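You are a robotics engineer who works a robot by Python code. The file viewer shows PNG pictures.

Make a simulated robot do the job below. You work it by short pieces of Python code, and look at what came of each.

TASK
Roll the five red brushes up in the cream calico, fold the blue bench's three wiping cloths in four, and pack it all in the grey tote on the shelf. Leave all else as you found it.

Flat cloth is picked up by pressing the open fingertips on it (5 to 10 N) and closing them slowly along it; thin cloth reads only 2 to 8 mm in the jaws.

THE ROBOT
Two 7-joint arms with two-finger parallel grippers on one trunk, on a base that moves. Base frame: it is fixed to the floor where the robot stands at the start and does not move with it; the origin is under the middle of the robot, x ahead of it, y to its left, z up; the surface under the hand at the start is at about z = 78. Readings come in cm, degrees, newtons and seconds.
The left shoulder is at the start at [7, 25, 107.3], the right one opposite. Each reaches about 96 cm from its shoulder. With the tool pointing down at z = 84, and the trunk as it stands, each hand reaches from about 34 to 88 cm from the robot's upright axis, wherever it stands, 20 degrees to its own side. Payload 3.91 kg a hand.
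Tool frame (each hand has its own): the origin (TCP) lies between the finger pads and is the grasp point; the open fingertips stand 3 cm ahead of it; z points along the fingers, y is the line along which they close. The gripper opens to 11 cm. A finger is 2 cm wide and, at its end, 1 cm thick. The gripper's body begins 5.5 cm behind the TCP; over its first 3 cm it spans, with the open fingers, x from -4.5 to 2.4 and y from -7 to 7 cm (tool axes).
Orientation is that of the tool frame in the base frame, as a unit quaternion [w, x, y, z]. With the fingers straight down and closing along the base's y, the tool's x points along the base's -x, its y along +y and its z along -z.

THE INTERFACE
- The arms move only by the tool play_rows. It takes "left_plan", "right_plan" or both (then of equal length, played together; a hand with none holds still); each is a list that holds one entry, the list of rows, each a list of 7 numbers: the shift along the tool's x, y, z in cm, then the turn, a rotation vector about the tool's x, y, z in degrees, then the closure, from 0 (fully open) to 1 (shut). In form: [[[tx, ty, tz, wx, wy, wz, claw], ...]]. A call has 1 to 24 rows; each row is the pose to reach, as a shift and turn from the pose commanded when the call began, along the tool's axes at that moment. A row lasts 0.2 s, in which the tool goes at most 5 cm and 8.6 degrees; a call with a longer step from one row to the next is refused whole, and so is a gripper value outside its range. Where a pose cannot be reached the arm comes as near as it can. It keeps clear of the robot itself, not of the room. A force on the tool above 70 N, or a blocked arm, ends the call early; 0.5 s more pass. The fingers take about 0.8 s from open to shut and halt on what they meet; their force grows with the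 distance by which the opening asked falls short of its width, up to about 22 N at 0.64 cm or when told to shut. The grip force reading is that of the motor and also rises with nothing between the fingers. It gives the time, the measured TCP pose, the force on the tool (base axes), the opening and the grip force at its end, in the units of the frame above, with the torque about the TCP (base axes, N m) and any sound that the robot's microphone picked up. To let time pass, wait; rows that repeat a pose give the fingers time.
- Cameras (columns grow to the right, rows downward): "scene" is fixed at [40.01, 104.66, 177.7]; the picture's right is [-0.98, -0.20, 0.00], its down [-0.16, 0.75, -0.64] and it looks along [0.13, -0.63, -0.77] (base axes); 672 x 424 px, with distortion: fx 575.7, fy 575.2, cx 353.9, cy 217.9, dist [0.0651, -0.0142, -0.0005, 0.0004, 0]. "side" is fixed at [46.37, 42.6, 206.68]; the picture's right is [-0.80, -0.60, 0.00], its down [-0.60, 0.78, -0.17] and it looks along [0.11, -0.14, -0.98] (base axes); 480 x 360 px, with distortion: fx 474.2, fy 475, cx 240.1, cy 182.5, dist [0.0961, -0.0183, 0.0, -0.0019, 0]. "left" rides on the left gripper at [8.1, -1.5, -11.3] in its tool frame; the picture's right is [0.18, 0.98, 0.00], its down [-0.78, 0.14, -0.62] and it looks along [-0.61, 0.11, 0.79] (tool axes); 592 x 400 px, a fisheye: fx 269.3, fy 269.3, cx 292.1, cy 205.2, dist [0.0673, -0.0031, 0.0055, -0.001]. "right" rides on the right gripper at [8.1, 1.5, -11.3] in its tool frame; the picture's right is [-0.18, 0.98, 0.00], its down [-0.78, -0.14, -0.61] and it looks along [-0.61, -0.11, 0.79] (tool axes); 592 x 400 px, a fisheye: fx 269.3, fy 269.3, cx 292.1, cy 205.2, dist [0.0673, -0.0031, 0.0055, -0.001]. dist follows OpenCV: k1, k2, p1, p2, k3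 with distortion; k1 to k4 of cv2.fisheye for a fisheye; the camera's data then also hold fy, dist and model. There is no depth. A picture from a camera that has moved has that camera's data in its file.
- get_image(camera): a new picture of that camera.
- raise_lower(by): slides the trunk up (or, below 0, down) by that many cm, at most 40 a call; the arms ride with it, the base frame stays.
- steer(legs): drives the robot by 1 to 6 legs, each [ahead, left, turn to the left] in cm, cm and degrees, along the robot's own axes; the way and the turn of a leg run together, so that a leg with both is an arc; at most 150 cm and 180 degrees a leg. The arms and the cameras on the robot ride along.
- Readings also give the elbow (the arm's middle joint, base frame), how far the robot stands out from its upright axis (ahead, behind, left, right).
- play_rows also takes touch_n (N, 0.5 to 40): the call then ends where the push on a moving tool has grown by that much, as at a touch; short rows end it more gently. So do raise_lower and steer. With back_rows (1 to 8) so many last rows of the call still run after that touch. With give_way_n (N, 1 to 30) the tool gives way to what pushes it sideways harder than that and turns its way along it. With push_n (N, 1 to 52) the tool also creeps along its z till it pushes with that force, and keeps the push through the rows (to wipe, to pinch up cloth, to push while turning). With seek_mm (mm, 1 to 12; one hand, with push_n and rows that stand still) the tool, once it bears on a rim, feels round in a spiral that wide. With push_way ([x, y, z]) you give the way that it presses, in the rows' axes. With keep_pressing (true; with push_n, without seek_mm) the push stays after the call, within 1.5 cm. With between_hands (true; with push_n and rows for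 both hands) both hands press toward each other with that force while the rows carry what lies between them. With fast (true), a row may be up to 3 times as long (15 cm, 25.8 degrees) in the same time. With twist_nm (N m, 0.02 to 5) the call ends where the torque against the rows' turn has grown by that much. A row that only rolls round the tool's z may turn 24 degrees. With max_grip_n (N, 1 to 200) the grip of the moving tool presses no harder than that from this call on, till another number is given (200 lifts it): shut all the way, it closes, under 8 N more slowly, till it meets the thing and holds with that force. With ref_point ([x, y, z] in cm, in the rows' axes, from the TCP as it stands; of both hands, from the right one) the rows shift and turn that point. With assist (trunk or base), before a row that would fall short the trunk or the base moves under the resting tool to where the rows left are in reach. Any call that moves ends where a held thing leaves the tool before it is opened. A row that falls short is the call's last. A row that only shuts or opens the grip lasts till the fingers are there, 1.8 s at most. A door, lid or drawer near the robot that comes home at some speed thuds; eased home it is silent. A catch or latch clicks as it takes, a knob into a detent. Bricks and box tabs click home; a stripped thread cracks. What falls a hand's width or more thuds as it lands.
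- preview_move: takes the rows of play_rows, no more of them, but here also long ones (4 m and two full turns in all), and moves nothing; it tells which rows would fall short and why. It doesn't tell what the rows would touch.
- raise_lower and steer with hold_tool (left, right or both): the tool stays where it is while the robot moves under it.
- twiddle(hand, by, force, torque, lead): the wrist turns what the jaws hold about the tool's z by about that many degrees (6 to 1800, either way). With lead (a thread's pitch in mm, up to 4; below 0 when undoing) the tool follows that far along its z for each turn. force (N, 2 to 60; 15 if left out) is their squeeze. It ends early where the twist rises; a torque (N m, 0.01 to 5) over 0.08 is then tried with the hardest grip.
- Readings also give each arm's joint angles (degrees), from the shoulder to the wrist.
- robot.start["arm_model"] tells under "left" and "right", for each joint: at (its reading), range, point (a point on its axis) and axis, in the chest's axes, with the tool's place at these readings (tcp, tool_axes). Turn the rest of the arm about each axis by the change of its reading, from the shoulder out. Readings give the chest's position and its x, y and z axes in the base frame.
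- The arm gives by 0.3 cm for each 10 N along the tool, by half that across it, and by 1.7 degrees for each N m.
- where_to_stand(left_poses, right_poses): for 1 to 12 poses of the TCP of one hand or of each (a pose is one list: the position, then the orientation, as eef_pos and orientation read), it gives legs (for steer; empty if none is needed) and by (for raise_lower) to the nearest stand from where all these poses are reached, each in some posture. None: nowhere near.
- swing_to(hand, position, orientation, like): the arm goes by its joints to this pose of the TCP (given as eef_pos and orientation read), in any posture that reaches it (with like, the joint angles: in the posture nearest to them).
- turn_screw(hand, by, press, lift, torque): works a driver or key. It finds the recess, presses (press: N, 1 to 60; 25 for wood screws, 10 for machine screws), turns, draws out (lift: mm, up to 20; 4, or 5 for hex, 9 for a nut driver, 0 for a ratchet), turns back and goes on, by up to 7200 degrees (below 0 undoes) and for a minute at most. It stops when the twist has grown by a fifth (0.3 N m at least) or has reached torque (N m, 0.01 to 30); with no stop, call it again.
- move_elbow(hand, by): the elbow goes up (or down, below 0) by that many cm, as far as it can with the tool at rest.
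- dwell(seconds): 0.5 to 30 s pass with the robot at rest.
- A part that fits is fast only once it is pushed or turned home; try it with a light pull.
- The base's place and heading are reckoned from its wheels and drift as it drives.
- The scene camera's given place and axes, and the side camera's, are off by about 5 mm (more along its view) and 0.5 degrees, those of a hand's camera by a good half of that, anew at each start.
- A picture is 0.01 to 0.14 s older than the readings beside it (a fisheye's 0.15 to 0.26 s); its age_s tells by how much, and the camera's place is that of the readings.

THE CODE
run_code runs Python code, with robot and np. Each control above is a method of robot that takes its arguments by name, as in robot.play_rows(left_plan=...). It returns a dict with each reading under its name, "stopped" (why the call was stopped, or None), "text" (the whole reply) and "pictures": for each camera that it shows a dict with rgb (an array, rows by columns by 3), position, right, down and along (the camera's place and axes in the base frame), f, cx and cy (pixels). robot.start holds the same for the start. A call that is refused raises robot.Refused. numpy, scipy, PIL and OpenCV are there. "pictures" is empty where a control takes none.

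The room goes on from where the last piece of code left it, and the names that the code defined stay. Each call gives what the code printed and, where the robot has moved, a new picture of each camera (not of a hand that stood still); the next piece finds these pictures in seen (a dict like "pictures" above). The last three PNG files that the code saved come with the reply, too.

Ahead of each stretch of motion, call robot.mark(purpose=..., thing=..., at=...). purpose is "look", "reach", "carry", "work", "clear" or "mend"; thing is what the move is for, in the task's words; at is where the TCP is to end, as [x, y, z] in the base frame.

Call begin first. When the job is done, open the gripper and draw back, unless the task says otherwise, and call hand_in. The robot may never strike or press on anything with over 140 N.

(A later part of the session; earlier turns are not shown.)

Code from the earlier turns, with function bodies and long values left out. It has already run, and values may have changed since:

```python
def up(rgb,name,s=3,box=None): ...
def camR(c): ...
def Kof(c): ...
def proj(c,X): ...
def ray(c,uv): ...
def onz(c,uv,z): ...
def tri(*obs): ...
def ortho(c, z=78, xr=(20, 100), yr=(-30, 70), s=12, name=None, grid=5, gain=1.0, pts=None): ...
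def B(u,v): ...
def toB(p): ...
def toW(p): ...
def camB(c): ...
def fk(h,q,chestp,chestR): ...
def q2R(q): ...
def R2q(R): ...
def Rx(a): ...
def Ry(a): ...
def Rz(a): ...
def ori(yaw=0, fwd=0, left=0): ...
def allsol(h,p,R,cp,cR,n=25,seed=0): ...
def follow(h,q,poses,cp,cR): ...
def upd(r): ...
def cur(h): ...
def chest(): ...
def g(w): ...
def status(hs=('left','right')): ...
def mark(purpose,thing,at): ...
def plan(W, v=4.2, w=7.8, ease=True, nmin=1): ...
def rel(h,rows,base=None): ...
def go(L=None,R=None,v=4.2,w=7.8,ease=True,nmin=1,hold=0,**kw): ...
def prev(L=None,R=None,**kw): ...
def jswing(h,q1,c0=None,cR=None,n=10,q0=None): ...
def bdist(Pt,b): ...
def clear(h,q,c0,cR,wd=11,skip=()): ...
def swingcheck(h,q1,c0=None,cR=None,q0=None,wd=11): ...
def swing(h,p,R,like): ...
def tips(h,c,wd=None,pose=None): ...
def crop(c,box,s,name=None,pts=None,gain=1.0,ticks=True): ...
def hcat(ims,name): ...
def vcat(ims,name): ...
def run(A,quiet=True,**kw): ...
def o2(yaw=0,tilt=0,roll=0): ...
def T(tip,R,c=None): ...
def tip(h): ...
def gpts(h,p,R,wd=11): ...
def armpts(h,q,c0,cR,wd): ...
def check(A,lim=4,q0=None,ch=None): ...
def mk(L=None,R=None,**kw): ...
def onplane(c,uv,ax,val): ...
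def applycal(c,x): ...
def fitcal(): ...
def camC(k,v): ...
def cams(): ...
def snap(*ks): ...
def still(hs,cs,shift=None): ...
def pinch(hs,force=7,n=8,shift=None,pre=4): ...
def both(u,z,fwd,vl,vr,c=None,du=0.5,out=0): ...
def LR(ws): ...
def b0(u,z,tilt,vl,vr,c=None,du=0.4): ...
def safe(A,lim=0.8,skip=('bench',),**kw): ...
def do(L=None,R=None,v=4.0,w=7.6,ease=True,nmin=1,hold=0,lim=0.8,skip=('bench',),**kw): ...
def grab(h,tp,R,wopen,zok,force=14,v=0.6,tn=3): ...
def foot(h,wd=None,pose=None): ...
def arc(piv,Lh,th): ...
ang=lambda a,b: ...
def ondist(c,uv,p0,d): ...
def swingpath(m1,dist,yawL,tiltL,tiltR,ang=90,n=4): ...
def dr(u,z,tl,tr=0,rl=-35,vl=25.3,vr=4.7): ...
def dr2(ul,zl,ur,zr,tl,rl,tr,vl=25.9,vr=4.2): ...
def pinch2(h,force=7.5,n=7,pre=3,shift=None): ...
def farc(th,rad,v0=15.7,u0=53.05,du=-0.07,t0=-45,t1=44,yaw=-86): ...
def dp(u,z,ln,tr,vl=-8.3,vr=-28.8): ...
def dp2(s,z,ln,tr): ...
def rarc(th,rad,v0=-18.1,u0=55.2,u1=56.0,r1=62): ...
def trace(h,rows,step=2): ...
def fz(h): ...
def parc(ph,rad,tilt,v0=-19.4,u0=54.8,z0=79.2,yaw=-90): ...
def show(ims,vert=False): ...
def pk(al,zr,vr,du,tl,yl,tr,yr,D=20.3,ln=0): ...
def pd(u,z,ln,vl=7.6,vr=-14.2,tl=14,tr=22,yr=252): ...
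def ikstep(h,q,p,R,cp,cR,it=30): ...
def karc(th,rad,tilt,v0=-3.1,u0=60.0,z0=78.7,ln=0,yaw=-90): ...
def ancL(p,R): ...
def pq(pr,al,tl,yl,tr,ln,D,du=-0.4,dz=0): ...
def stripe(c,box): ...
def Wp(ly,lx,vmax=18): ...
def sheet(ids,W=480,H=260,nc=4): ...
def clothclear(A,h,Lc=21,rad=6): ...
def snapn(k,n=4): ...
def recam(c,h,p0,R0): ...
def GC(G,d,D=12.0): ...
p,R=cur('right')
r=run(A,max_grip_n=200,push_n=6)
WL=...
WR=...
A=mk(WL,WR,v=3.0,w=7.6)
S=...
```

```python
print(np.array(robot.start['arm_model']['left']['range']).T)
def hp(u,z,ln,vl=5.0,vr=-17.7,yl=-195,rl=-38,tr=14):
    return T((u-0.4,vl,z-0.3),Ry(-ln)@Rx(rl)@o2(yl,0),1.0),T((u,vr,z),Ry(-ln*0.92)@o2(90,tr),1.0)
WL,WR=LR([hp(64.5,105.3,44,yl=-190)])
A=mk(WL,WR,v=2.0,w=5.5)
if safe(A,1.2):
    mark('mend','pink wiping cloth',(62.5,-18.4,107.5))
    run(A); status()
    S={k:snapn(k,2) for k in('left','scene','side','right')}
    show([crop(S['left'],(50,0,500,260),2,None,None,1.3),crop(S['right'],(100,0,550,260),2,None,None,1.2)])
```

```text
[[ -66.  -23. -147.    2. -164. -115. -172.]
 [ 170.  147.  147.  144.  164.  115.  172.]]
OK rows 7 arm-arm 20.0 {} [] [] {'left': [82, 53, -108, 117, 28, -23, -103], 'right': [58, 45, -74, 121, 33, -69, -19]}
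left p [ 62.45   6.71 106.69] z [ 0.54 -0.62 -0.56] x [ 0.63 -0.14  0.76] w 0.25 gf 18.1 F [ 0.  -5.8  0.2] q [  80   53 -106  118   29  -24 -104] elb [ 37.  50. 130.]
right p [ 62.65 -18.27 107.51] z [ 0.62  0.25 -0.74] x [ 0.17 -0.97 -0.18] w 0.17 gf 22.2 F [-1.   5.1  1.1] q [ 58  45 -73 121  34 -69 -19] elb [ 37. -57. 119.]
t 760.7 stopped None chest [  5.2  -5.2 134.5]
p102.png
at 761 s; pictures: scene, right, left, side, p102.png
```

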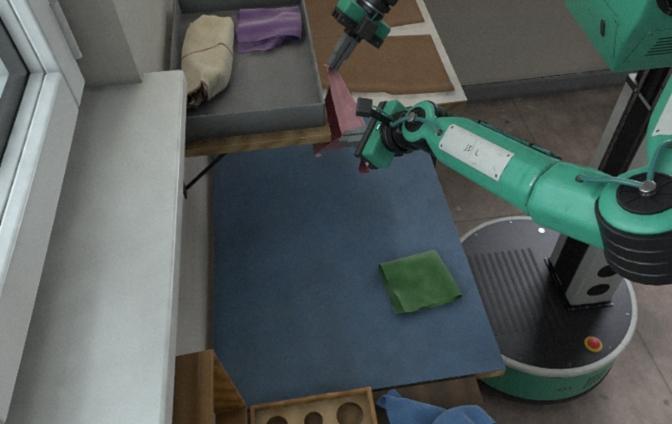

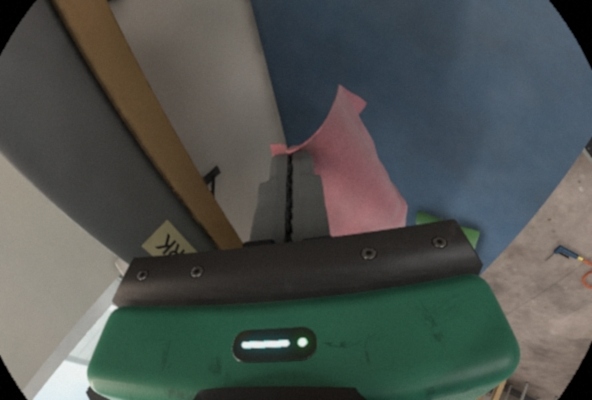

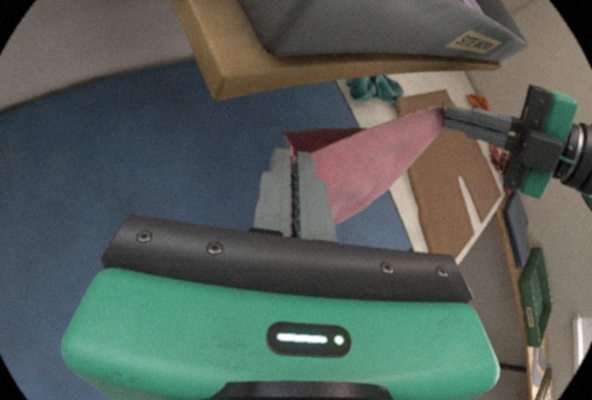

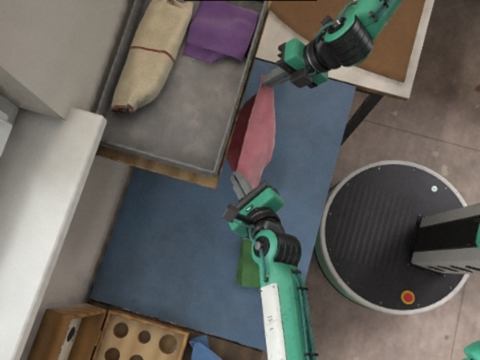

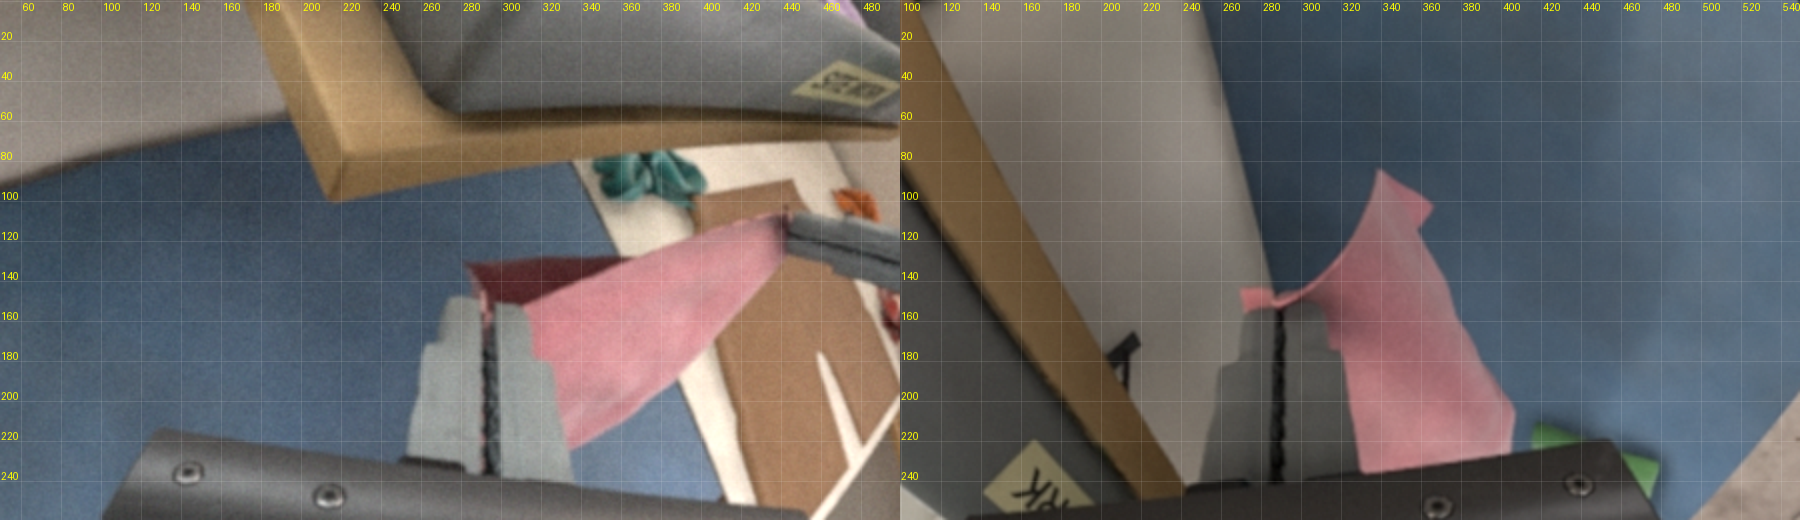

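```python
show([crop(S['scene'],(300,55,400,185),7,None,None,1.4),crop(S['side'],(215,70,295,195),7.5,None,None,1.3),crop(S['right'],(260,70,420,245),5,None,None,1.2)])
for a,b in [((363,170),(407,207)),((366,170),(405,215))]: print(tri((S['scene'],a),(S['right'],b)))
print(tri((S['scene'],(318,155)),(S['left'],(283,132))))
for k,uv in [('scene',(363,170)),('scene',(318,155)),('right',(340,85)),('right',(366,103)),('left',(283,132))]: print(k,uv,[onz(S[k],uv,z).round(1) for z in(81,83,86)])
```

```text
p103.png
(array([60.01, -0.17, 91.13]), [0.15, 0.15])
(array([59.67,  0.64, 91.87]), [0.01, 0.01])
(array([69.33, -2.69, 94.52]), [0.13, 0.13])
scene (363, 170) [array([ 58.6, -10.2,  81. ]), array([58.9, -8.2, 83. ]), array([59.4, -5.2, 86. ])]
scene (318, 155) [array([ 68.6, -16.8,  81. ]), array([ 68.7, -14.7,  83. ]), array([ 68.8, -11.5,  86. ])]
right (340, 85) [array([75.7, -8.6, 81. ]), array([74.5, -9.9, 83. ]), array([ 72.6, -11.8,  86. ])]
right (366, 103) [array([71.3, -6.6, 81. ]), array([70.4, -8. , 83. ]), array([ 68.9, -10. ,  86. ])]
left (283, 132) [array([ 73.5, -12.1,  81. ]), array([ 72.9, -10.7,  83. ]), array([72. , -8.7, 86. ])]
at 761 s; pictures: none, as the robot has not moved
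```

View /workdir/runs/start0/p103.png

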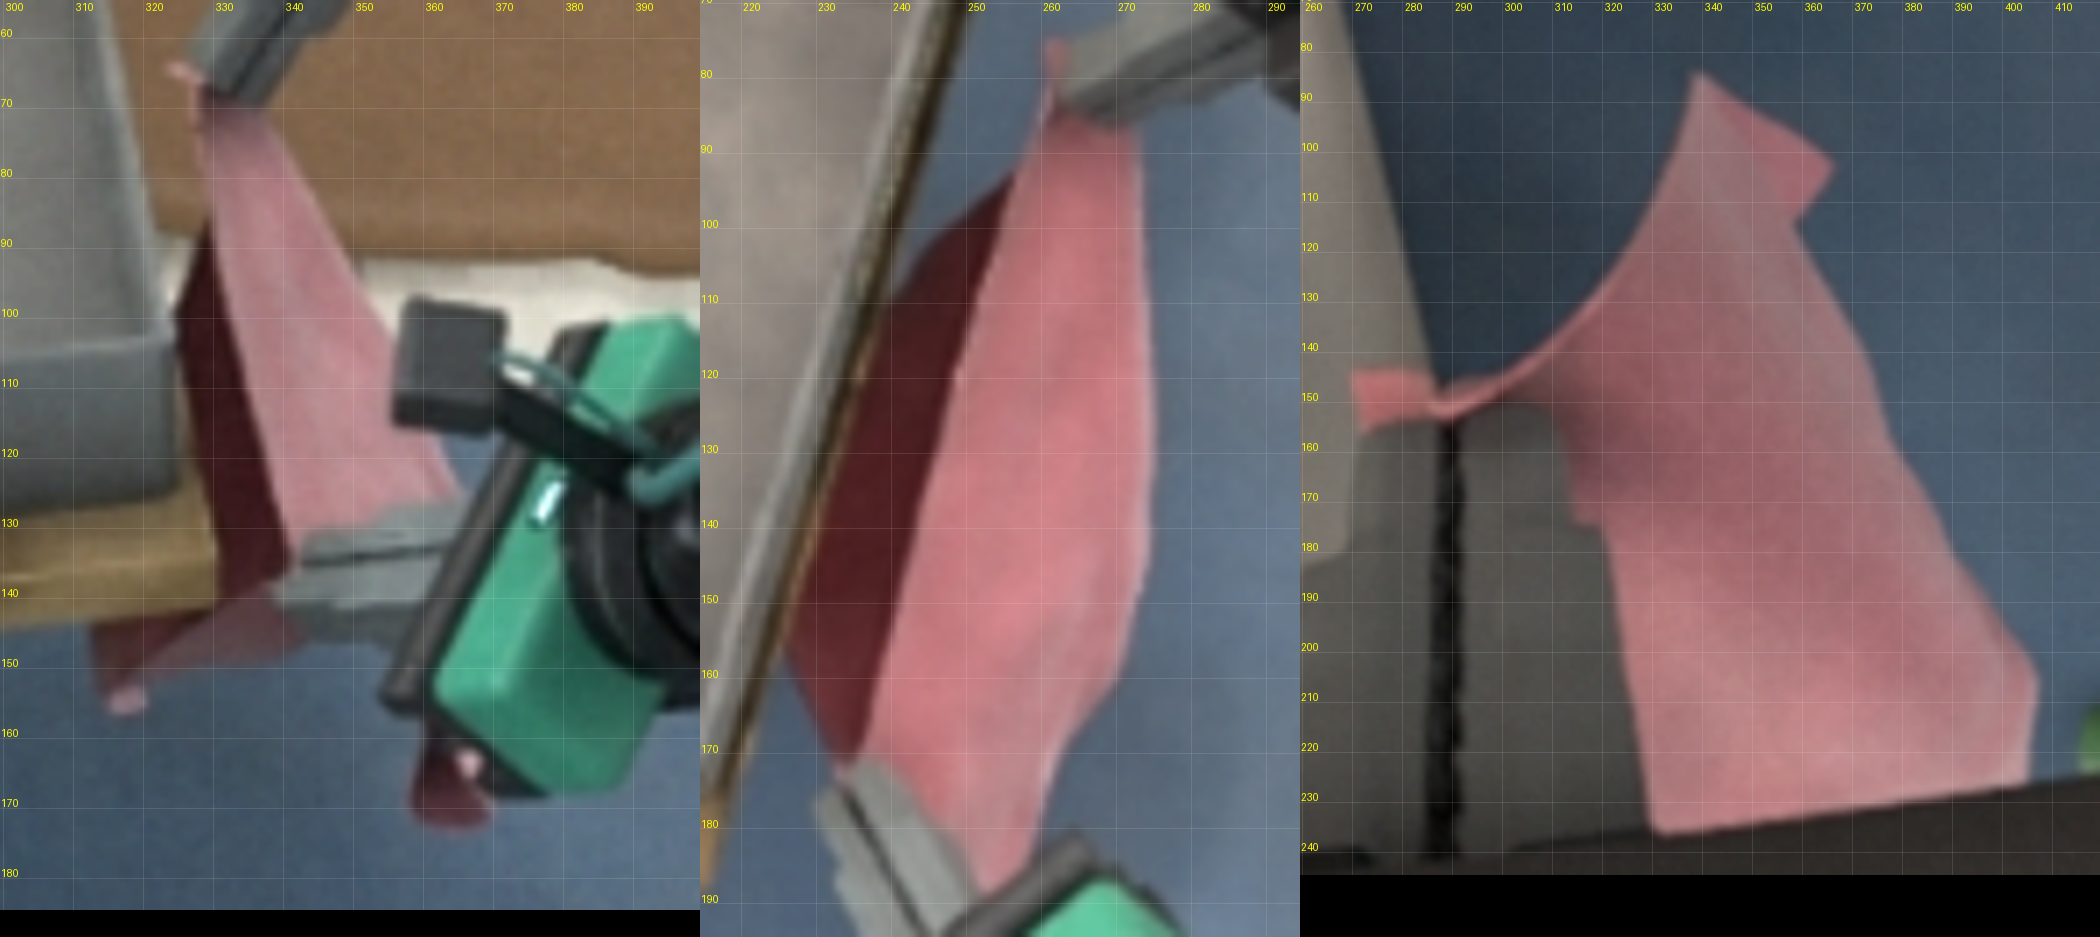

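```python
print('A',tri((S['scene'],(317,156)),(S['side'],(226,157))),tri((S['side'],(226,157)),(S['left'],(283,132))))
print('B',tri((S['scene'],(324,100)),(S['side'],(244,102))),tri((S['scene'],(324,100)),(S['right'],(340,85))),tri((S['side'],(244,102)),(S['right'],(340,85))))
print('belly',tri((S['side'],(273,150)),(S['right'],(407,207))))
def epi(c1,uv,c2,zs): return [proj(c2,onz(c1,uv,z)) for z in zs]
zs=[80,83,86,89,92,95,98]
for uv in [(340,85),(366,103),(407,207)]:
    print(uv,[(z,epi(S['right'],uv,S['scene'],[z])[0].round().tolist(),epi(S['right'],uv,S['side'],[z])[0].round().tolist()) for z in zs])
show([crop(S['left'],(230,85,470,240),5,None,None,1.6)])
```

```text
A (array([69.18,  0.1 , 96.67]), [0.42, 0.42]) (array([68.26,  0.63, 99.36]), [0.3, 0.3])
B (array([ 67.47, -12.45, 100.9 ]), [0.84, 0.84]) (array([ 66.31, -18.13,  96.21]), [0.05, 0.05]) (array([ 68.97, -15.63,  92.14]), [0.11, 0.11])
belly (array([58.85, -5.23, 95.09]), [0.29, 0.29])
(340, 85) [(80, [289.0, 188.0], [210.0, 135.0]), (83, [295.0, 172.0], [218.0, 128.0]), (86, [301.0, 156.0], [226.0, 120.0]), (89, [308.0, 140.0], [235.0, 112.0]), (92, [314.0, 123.0], [244.0, 103.0]), (95, [321.0, 107.0], [254.0, 94.0]), (98, [327.0, 90.0], [264.0, 85.0])]
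(366, 103) [(80, [309.0, 192.0], [223.0, 147.0]), (83, [314.0, 176.0], [230.0, 139.0]), (86, [318.0, 160.0], [238.0, 130.0]), (89, [323.0, 143.0], [246.0, 121.0]), (92, [328.0, 126.0], [254.0, 111.0]), (95, [333.0, 109.0], [262.0, 101.0]), (98, [337.0, 92.0], [271.0, 91.0])]
(407, 207) [(80, [365.0, 257.0], [236.0, 228.0]), (83, [365.0, 233.0], [242.0, 213.0]), (86, [365.0, 210.0], [249.0, 198.0]), (89, [365.0, 187.0], [256.0, 183.0]), (92, [364.0, 163.0], [263.0, 167.0]), (95, [364.0, 140.0], [271.0, 150.0]), (98, [364.0, 117.0], [278.0, 132.0])]
p104.png
at 761 s; pictures: p104.png
```

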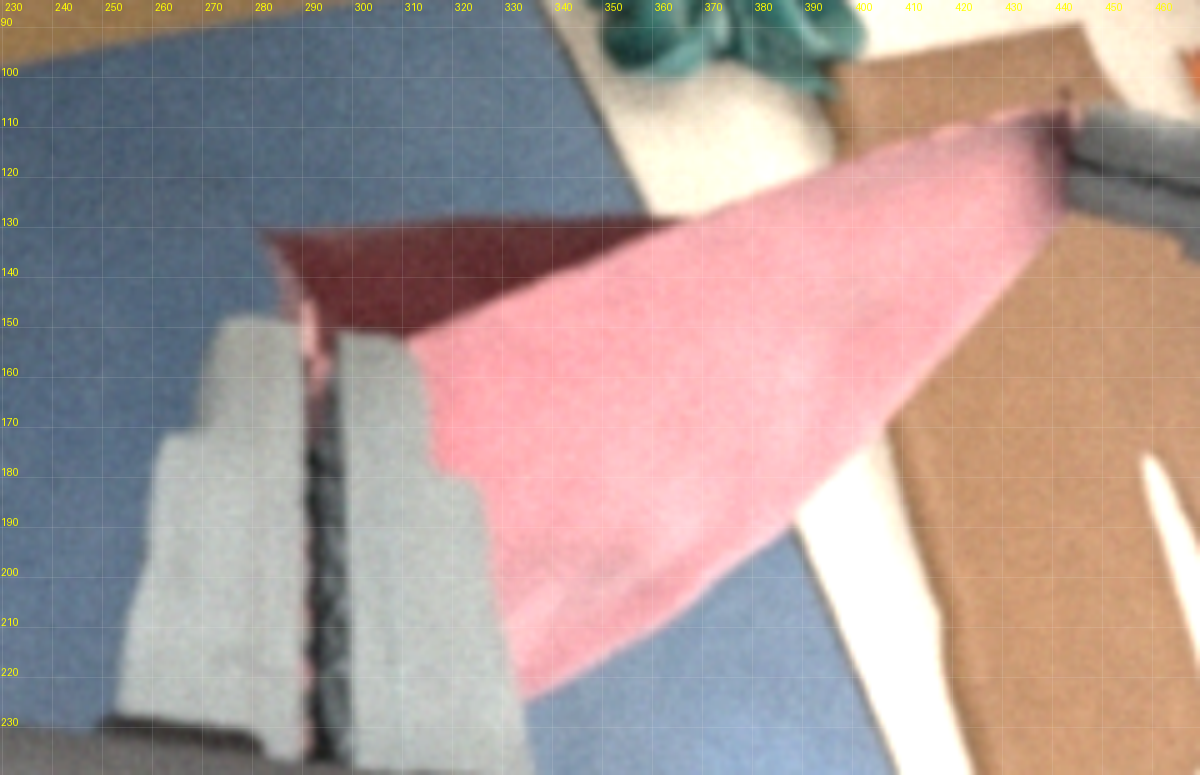

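```python
def hr(uL,vL,z,rot,lnL,lnR,D=22.0,rl=-38,yl=-180,tr=12):
    M=Rz(rot); L=np.array([uL,vL,z]); R=L+M@np.array([0,-D,0])+[0.4,0,0.2]
    return T(L,M@Ry(-lnL)@Rx(rl)@o2(yl,0),1.0),T(R,M@Ry(-lnR)@o2(90,tr),1.0)
ws=[hr(54,2.5,102,10,26,26),hr(46,-0.6,93,24,8,12),hr(51.5,2.0,87,25,0,16),hr(56,4,81.6,25,-8,22)]
WL,WR=LR(ws); A=mk(WL,WR,v=2.6,w=6.5)
print([round(float(np.linalg.norm(a[0]+3*a[1][:,2]-b[0]-3*b[1][:,2])),1) for a,b in zip(A['left'],A['right'])])
safe(A,1.2); trace('left',A['left'],3); trace('right',A['right'],3)
# room for the later pinch at the fold's end
A2={'left':A['left']+[A['left'][-1]]*12}
p,R,_=A['right'][-1]; p1,R1,_=T((46,-0.5,78.4),o2(115,12))
from scipy.spatial.transform import Slerp,Rotation as Rot
sl=Slerp([0,1],Rot.from_matrix([R,R1]))
A2['right']=A['right']+[(p+(p1-p)*s+[0,0,4*np.sin(np.pi*s)],sl(s).as_matrix(),g(3.5)) for s in np.linspace(0,1,12)]
safe(A2,1.2)
```

```text
[22.3, 22.3, 22.2, 22.1, 22.1, 22.0, 22.0, 22.1, 22.1, 22.2, 22.2, 22.2, 22.2, 22.2, 22.2, 22.2, 22.2]
OK rows 17 arm-arm 20.3 {} [] [] {'left': [69, 40, -119, 97, 75, -14, -92], 'right': [51, 34, -82, 86, 58, -49, -63]}
0 tip [ 62.8   4.6 104.9] elb [ 37.1  50.3 129.5] wr [ 51.   18.1 117.7] [  80   53 -106  119   30  -26 -102] 0.0
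3 tip [ 56.3   3.1 103. ] elb [ 36.6  50.2 127.1] wr [ 45.7  15.5 117.9] [  74   53 -102  127   32  -38  -87] 0.0
6 tip [50.1  1.1 99.2] elb [ 36.5  48.8 122.7] wr [ 41.   12.8 115.5] [ 65  50 -99 131  28 -47 -71] 0.0
9 tip [46.  -0.6 92.9] elb [ 35.5  47.  117.4] wr [ 38.3  10.8 110.1] [ 54  46 -98 129  23 -49 -59] 0.0
12 tip [50.7  1.6 87.8] elb [ 36.2  47.2 118.7] wr [ 44.7  13.8 105.1] [  57   47 -101  116   37  -34  -67] 0.0
15 tip [55.3  3.7 82.4] elb [ 40.3  44.6 121.5] wr [51.5 16.9 99.6] [  67   42 -115  100   66  -17  -85] 0.0
16 tip [56.   4.  81.6] elb [ 41.3  43.8 122.2] wr [52.5 17.3 98.8] [  69   40 -119   97   75  -14  -92] 0.0
0 tip [ 63.6 -17.7 105.2] elb [ 37.  -57.7 119.3] wr [ 50.5 -23.3 121.9] [ 58  45 -74 121  36 -69 -21] 0.01
3 tip [ 59.3 -18.8 103.3] elb [ 35.8 -59.2 120.3] wr [ 49.5 -24.8 122. ] [ 59  49 -75 123  47 -70 -27] 0.0
6 tip [ 56.8 -19.9  99.4] elb [ 35.2 -59.8 120.4] wr [ 50.7 -26.2 119.5] [ 58  50 -77 120  57 -68 -38] 0.0
9 tip [ 55.4 -20.7  93.1] elb [ 35.5 -58.9 119.1] wr [ 53.1 -26.7 114.2] [ 57  48 -81 112  65 -67 -52] 0.0
12 tip [ 60.4 -18.3  88. ] elb [ 37.5 -55.3 116.4] wr [ 57.1 -24.9 108.7] [ 55  41 -82 100  62 -60 -57] 0.0
15 tip [ 65.1 -16.2  82.6] elb [ 38.4 -51.8 113.5] wr [ 60.  -23.6 102.7] [ 52  35 -82  88  59 -51 -62] 0.0
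16 tip [ 65.7 -15.9  81.8] elb [ 38.5 -51.2 113.1] wr [ 60.3 -23.5 101.8] [ 51  34 -82  86  58 -49 -63] 0.02
OK rows 29 arm-arm 4.9 {} [] [] {'left': [69, 40, -119, 97, 75, -14, -92], 'right': [46, 17, -90, 92, 54, -71, -38]}
at 761 s; pictures: none, as the robot has not moved
```

```python
mark('mend','pink wiping cloth',(65,-17,84.5))
run(A); status()
S={k:snapn(k,2) for k in('left','scene','side','right')}
show([crop(S['left'],(100,60,500,260),2.2,None,None,1.3),crop(S['right'],(200,0,560,260),2.2,None,None,1.2)])
show([ortho(S['side'],78.8,(38,70),(-22,12),24,None,2,1.2),crop(S['scene'],(320,130,460,240),6,None,None,1.3)])
```

```text
left p [55.56  6.08 83.86] z [ 0.16 -0.6  -0.78] x [ 0.9   0.42 -0.14] w 0.25 gf 18.1 F [ 1.7 -3.2  0.5] q [  68   41 -117   98   72  -15  -90] elb [ 41.  44. 122.]
right p [ 65.04 -17.13  84.48] z [ 0.25  0.34 -0.91] x [ 0.48 -0.86 -0.19] w 0.17 gf 22.2 F [-2.1  1.5  1.2] q [ 51  34 -82  87  58 -49 -62] elb [ 38. -51. 113.]
t 765.0 stopped None chest [  5.2  -5.2 134.6]
p105.png
p106.png
at 765 s; pictures: scene, right, left, side, p105.png, p106.png
```

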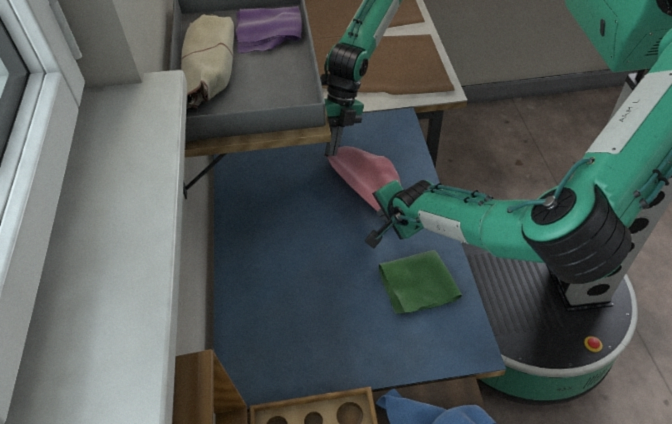

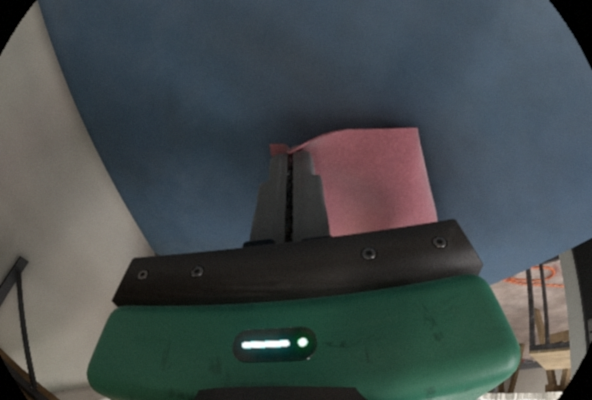

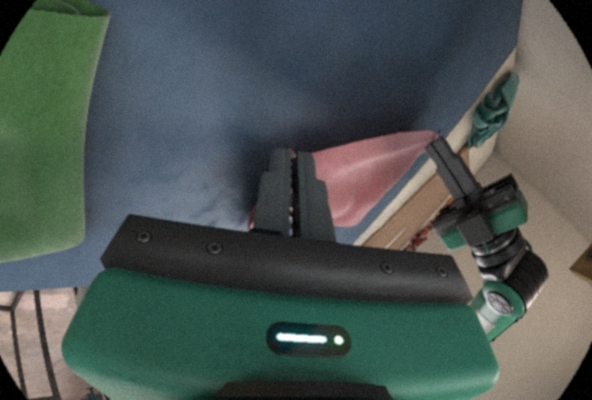

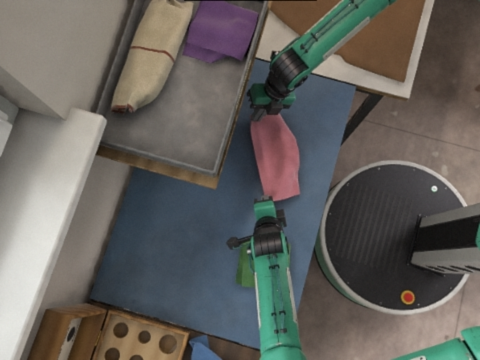

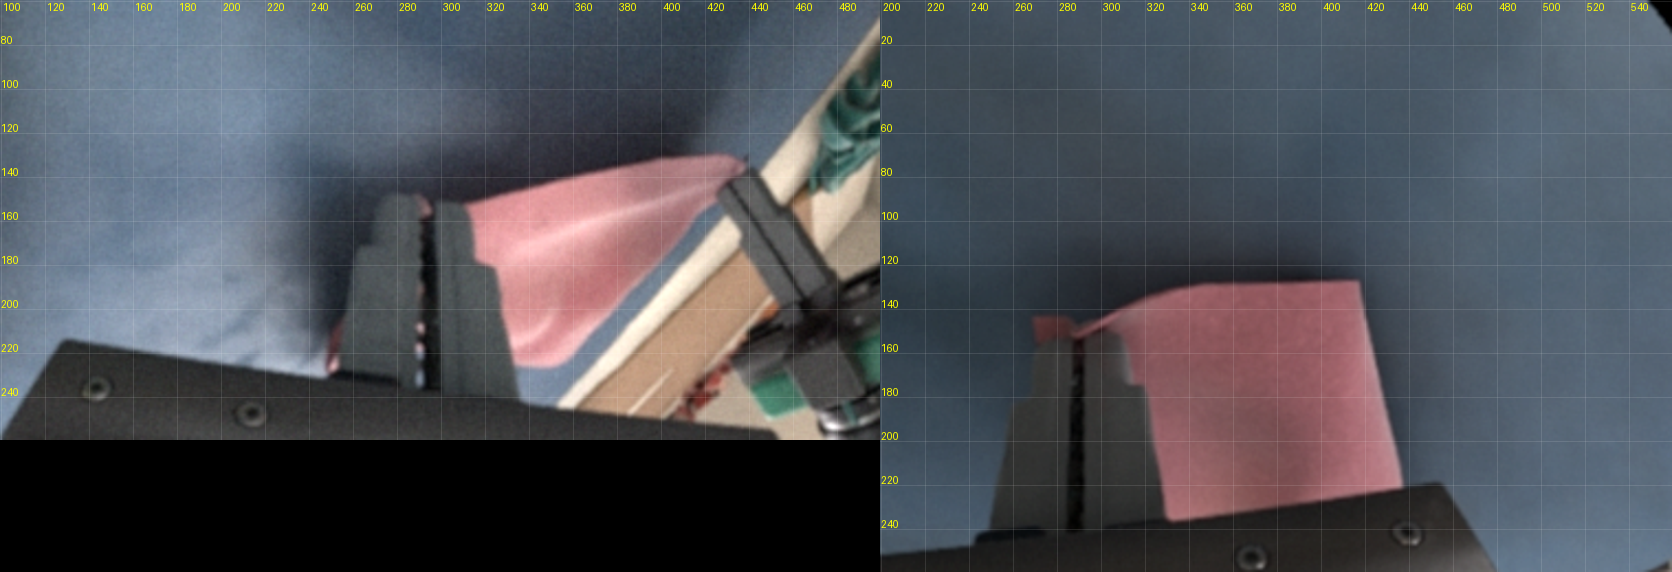

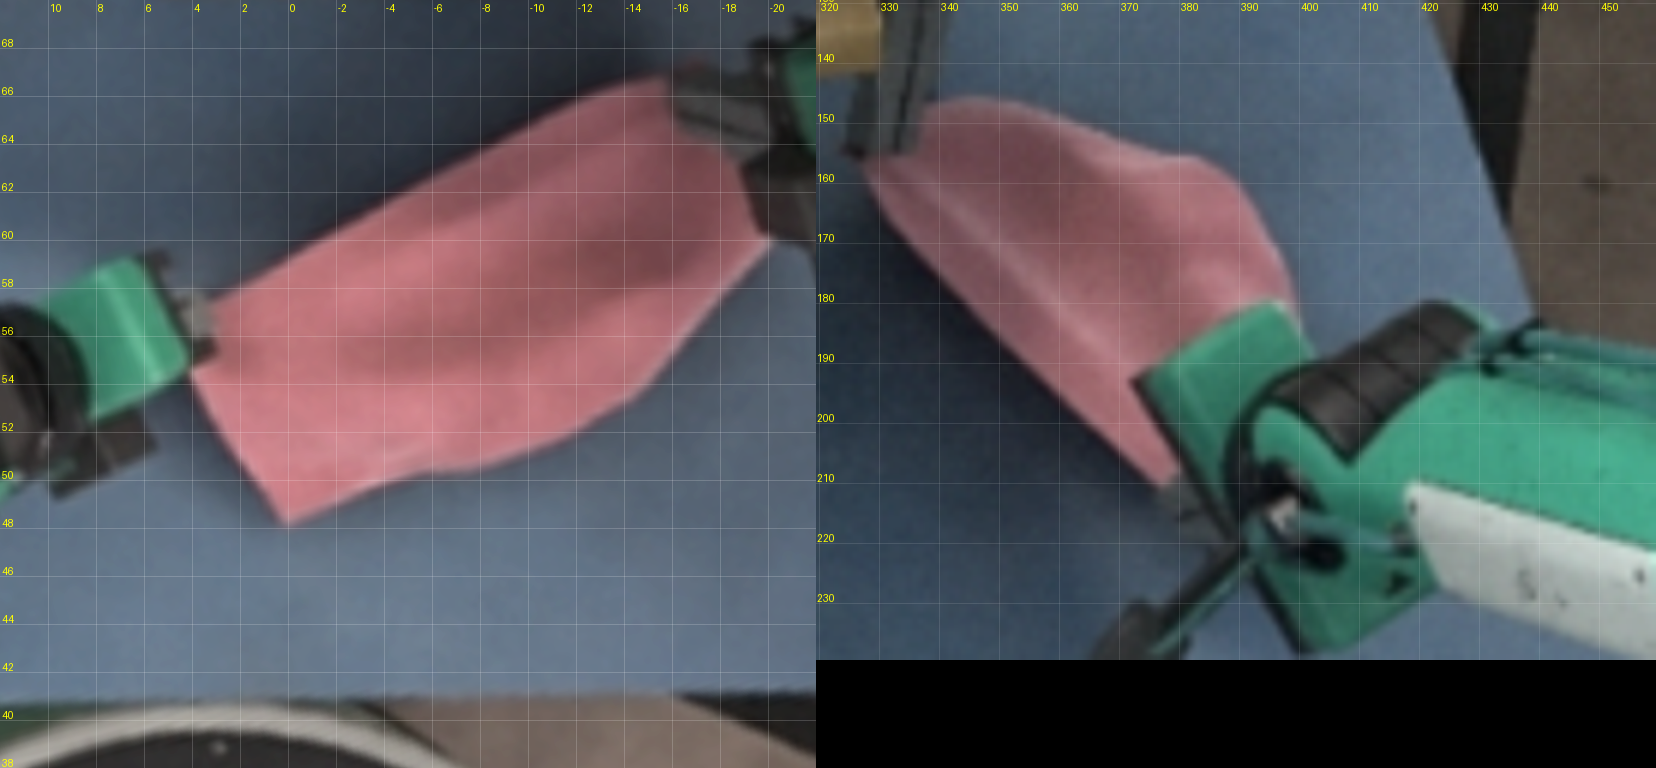

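```python
mark('mend','corner of the pink wiping cloth',(55.3,3.3,85.5))
p,R=cur('left')
run({'left':[(p+[0,0,-0.8],R,g(1.0)),(p+[0,0,-1.0],R,g(2.2))]})
t=tip('left')
do(L=[T(t-3.2*R[:,2]+[0,0,0.3],R,g(2.6)),T((55.4,5.0,84.2),Rz(25)@Rx(-20)@o2(-135,0),g(3.2)),T((55.3,3.4,82.5),o2(-65,4),g(3.2))],v=2.2,w=7.6,lim=1.0); status()
S={k:snapn(k,2) for k in('left','scene','side')}
show([crop(S['left'],(150,40,480,260),2.6,None,None,1.3),ortho(S['left'],78.4,(44,64),(-8,12),34,None,1,1.2)])
show([crop(S['scene'],(340,160,430,240),9,None,None,1.3),ortho(S['side'],78.5,(42,68),(-20,12),24,None,2,1.2)])
```

```text
OK rows 15 arm-arm 16.2 {} [] [] {'left': [58, 30, -94, 96, 58, -70, 7]}
left p [55.18  3.48 85.5 ] z [ 0.03 -0.06 -1.  ] x [-0.42  0.9  -0.06] w 3.15 gf 0.1 F [ 0.2 -0.8 -0.1] q [ 59  30 -96  97  59 -70   9] elb [ 42.  38. 116.]
right p [ 65.04 -17.21  84.52] z [ 0.25  0.34 -0.91] x [ 0.48 -0.86 -0.19] w 0.17 gf 21.5 F [-0.6 -1.   1.1] q [ 51  35 -82  87  57 -49 -62] elb [ 38. -51. 113.]
t 769.4 stopped None chest [  5.2  -5.2 134.6]
p107.png
p108.png
at 769 s; pictures: scene, left, side, p107.png, p108.png
```

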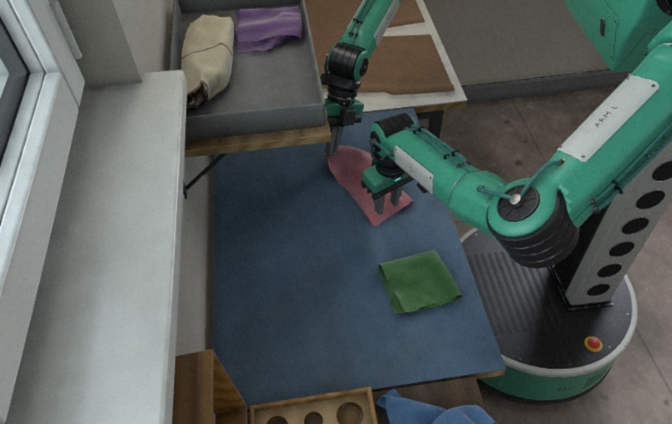

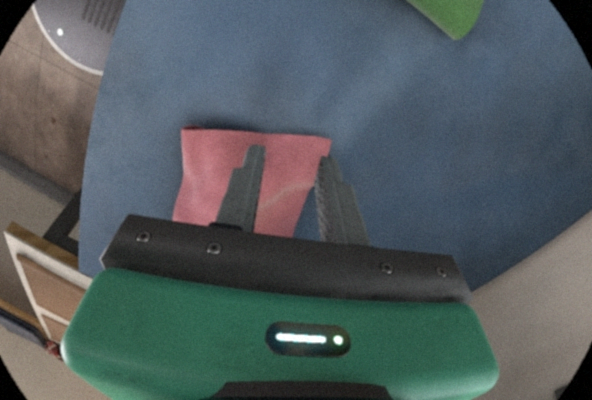

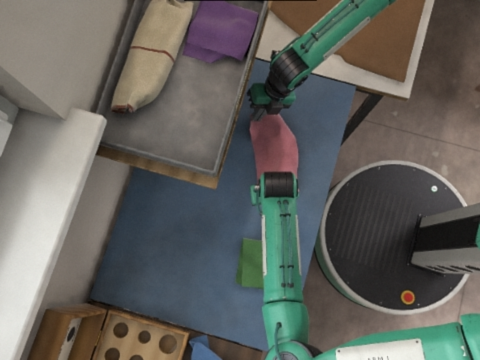

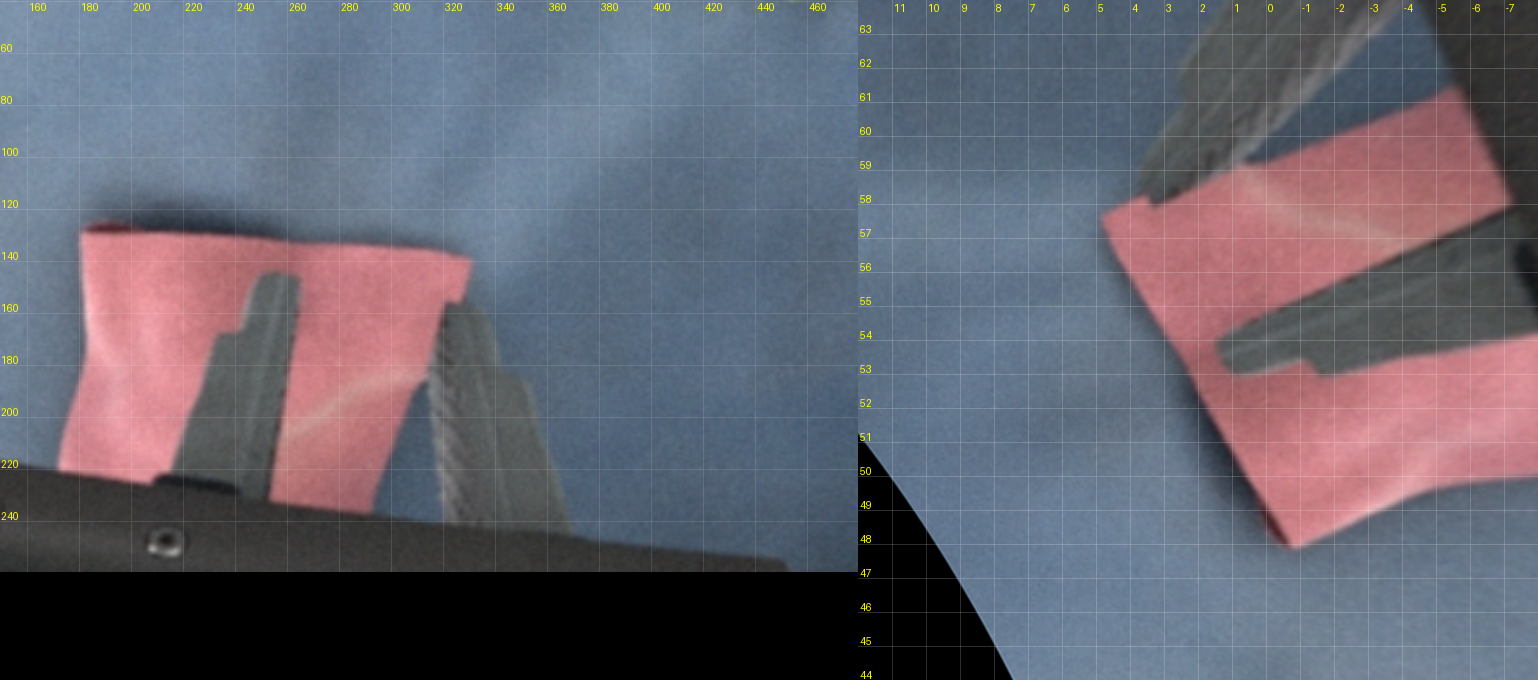

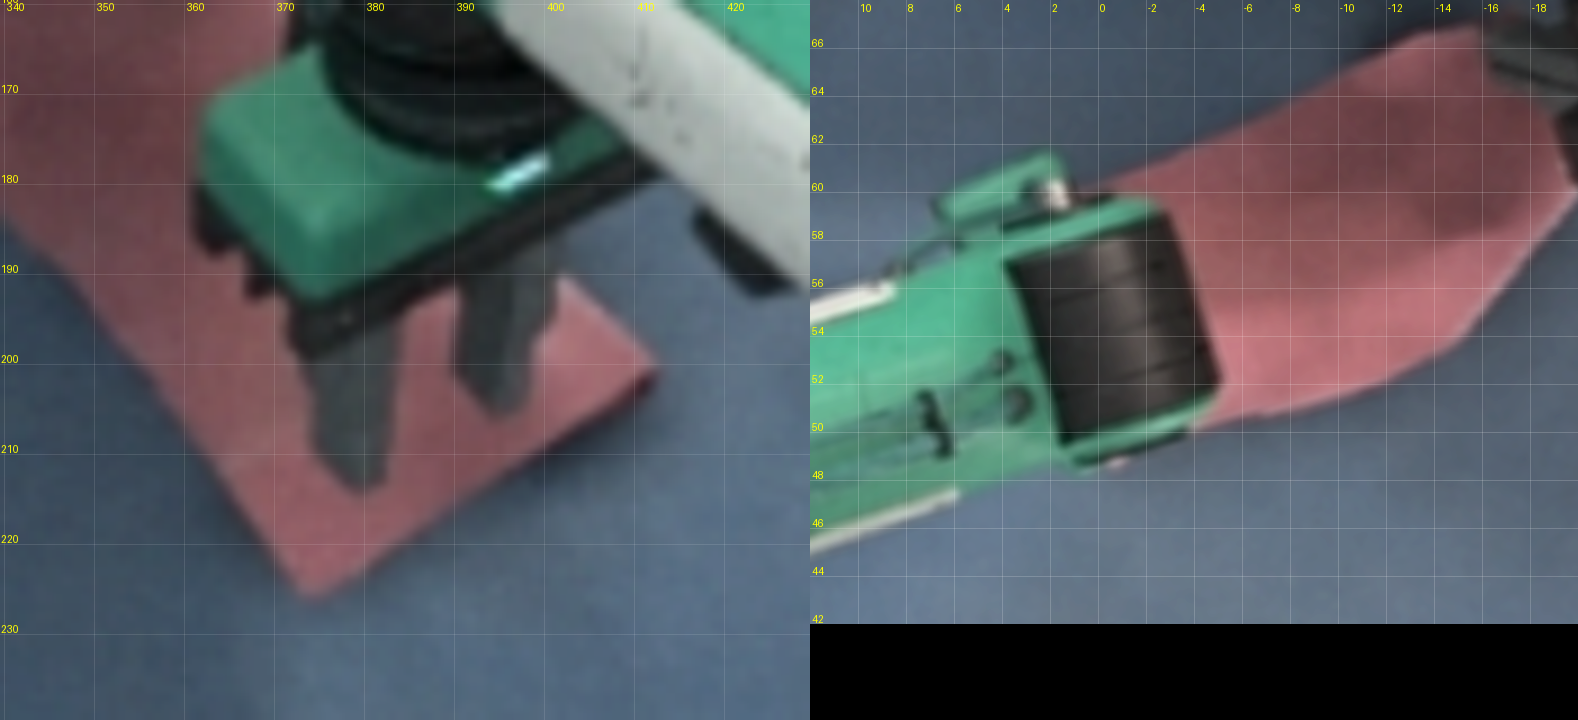

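```python
mark('mend','corner of the pink wiping cloth',(56.5,2.3,81))
do(L=[T((56.5,2.3,80),o2(-68,1),g(3.1)),T((56.5,2.3,78.4),o2(-68,0),g(3.1))],v=1.5,lim=1.0)
f0=fz('left'); status(['left'])
pinch2('left',7+f0,5,pre=4); status(['left'])
S={k:snapn(k,2) for k in('scene','left')}
show([crop(S['left'],(160,80,400,250),4,None,None,1.3),crop(S['scene'],(345,175,425,240),10,None,None,1.3)])
```

```text
OK rows 5 arm-arm 13.4 {} [] [] {'left': [58, 24, -98, 87, 60, -69, 3]}
left p [56.5   2.34 81.45] z [-0.01  0.   -1.  ] x [-0.37  0.93  0.  ] w 3.07 gf 0.0 F [-0.5 -0.4 -0.1] q [ 59  24 -98  87  61 -69   3] elb [ 44.  34. 115.]
t 771.7 stopped None chest [  5.2  -5.3 134.5]
left p [56.58  2.32 81.14] z [ 0. -0. -1.] x [-0.37  0.93 -0.  ] w 0.42 gf 22.5 F [ 0.1 -0.6  6.3] q [ 58  24 -98  87  60 -68   3] elb [ 43.  34. 115.]
t 775.1 stopped None chest [  5.2  -5.3 134.5]
p109.png
at 775 s; pictures: scene, left, side, p109.png
```

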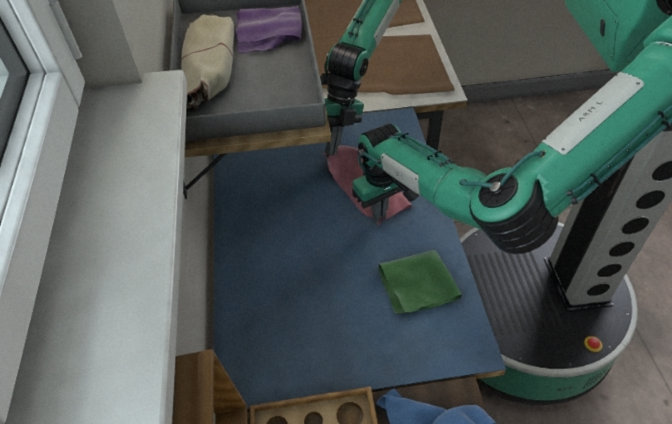

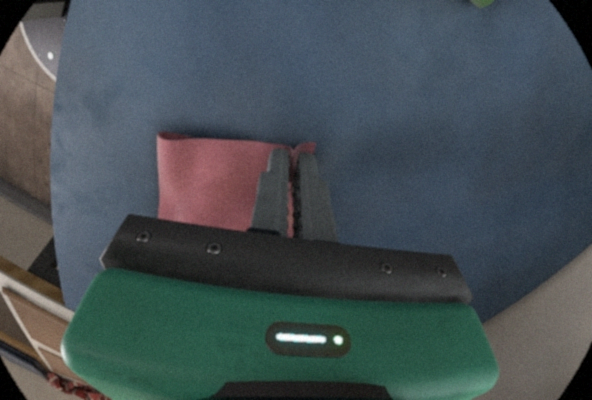

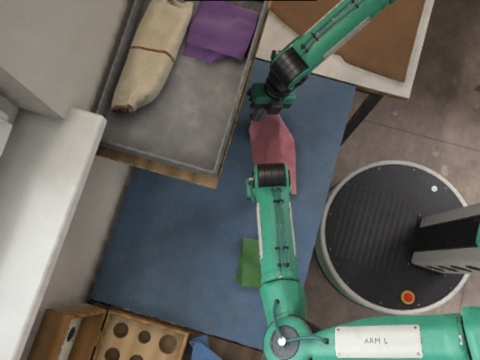

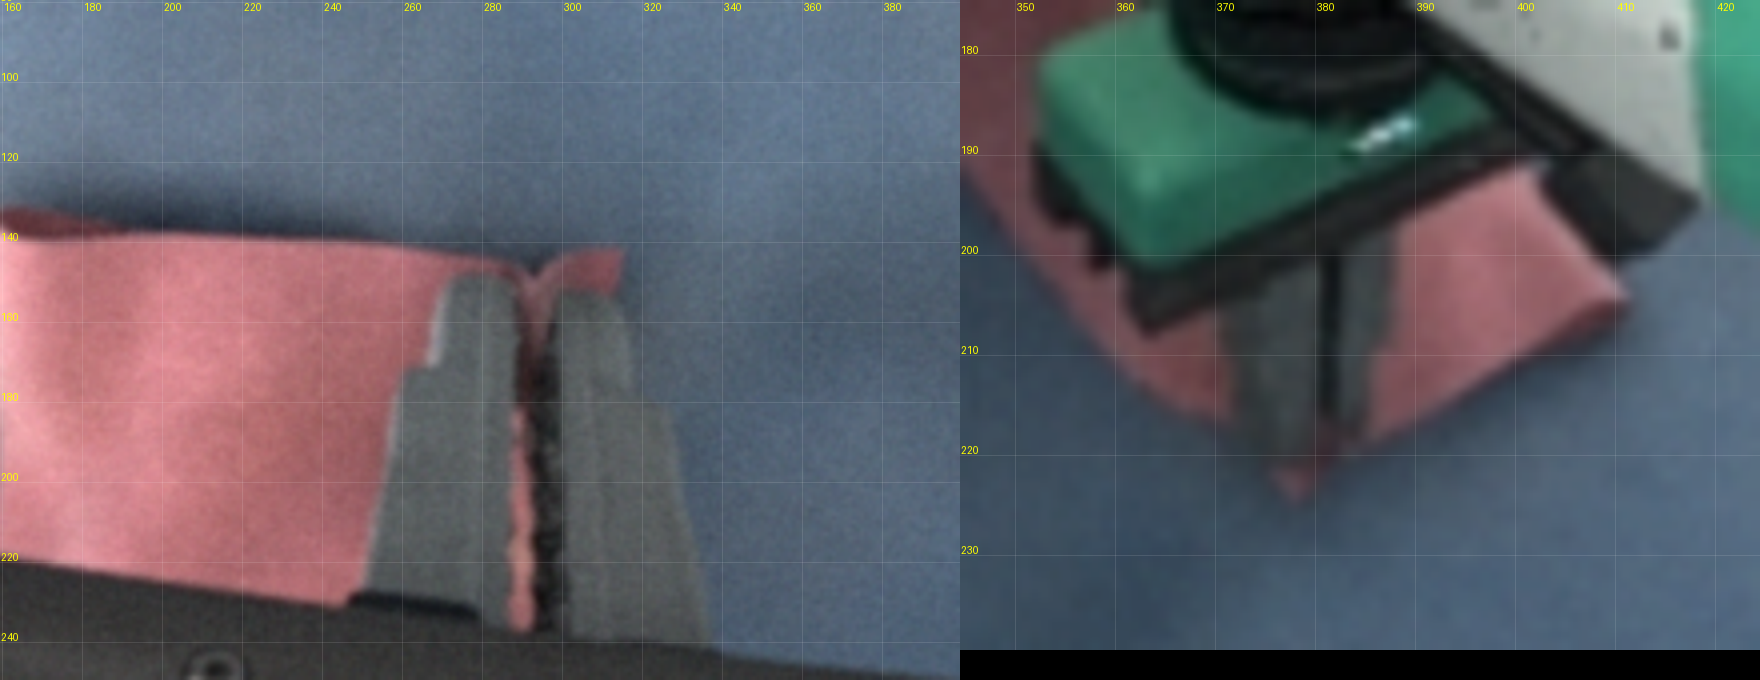

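```python
def h2(u,z,ln,vl=3.5,D=22.0,rot=0,tl=12,tr=14):
    M=Rz(rot); L=np.array([u-0.4,vl,z-0.2]); R=L+M@np.array([0,-D,0])+[0.4,0,0.2]
    return T(L,M@Ry(-ln)@o2(-90,tl),1.0),T(R,M@Ry(-ln)@o2(90,tr),1.0)
ws=[h2(54.5,86,18,2.5,21.2,20,6),h2(55,97,24,3,21.8,8,10),h2(61,107,34,3.5,22.0,0)]
WL,WR=LR(ws); A=mk(WL,WR,v=3.2,w=7)
print([round(float(np.linalg.norm(a[0]+3*a[1][:,2]-b[0]-3*b[1][:,2])),1) for a,b in zip(A['left'],A['right'])])
if safe(A,1.2):
    mark('mend','pink wiping cloth',(59.4,-19.2,109.4))
    run(A); status()
    S={k:snapn(k,2) for k in('left','scene','side','right')}
    show([crop(S['left'],(100,0,500,260),2,None,None,1.3),crop(S['right'],(150,0,550,260),2,None,None,1.2)])
```

```text
[21.1, 21.3, 21.4, 21.3, 21.4, 21.7, 21.9, 22.0, 22.0, 22.0, 22.0]
OK rows 11 arm-arm 13.9 {} [] [] {'left': [81, 42, -97, 124, 43, -69, -1], 'right': [59, 47, -71, 125, 42, -74, -19]}
left p [ 58.97   4.18 108.85] z [ 0.54 -0.21 -0.81] x [ 0.11  0.98 -0.17] w 0.42 gf 22.0 F [ 0.1 -0.4 -0.1] q [ 80  41 -96 124  43 -70  -1] elb [ 43.  45. 129.]
right p [ 59.34 -19.09 109.39] z [ 0.54  0.24 -0.81] x [ 0.14 -0.97 -0.2 ] w 0.17 gf 21.7 F [-1.1 -0.3  1.4] q [ 59  47 -71 126  43 -74 -19] elb [ 36. -58. 120.]
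t 778.5 stopped None chest [  5.2  -5.3 134.4]
p110.png
at 779 s; pictures: scene, right, left, side, p110.png
```

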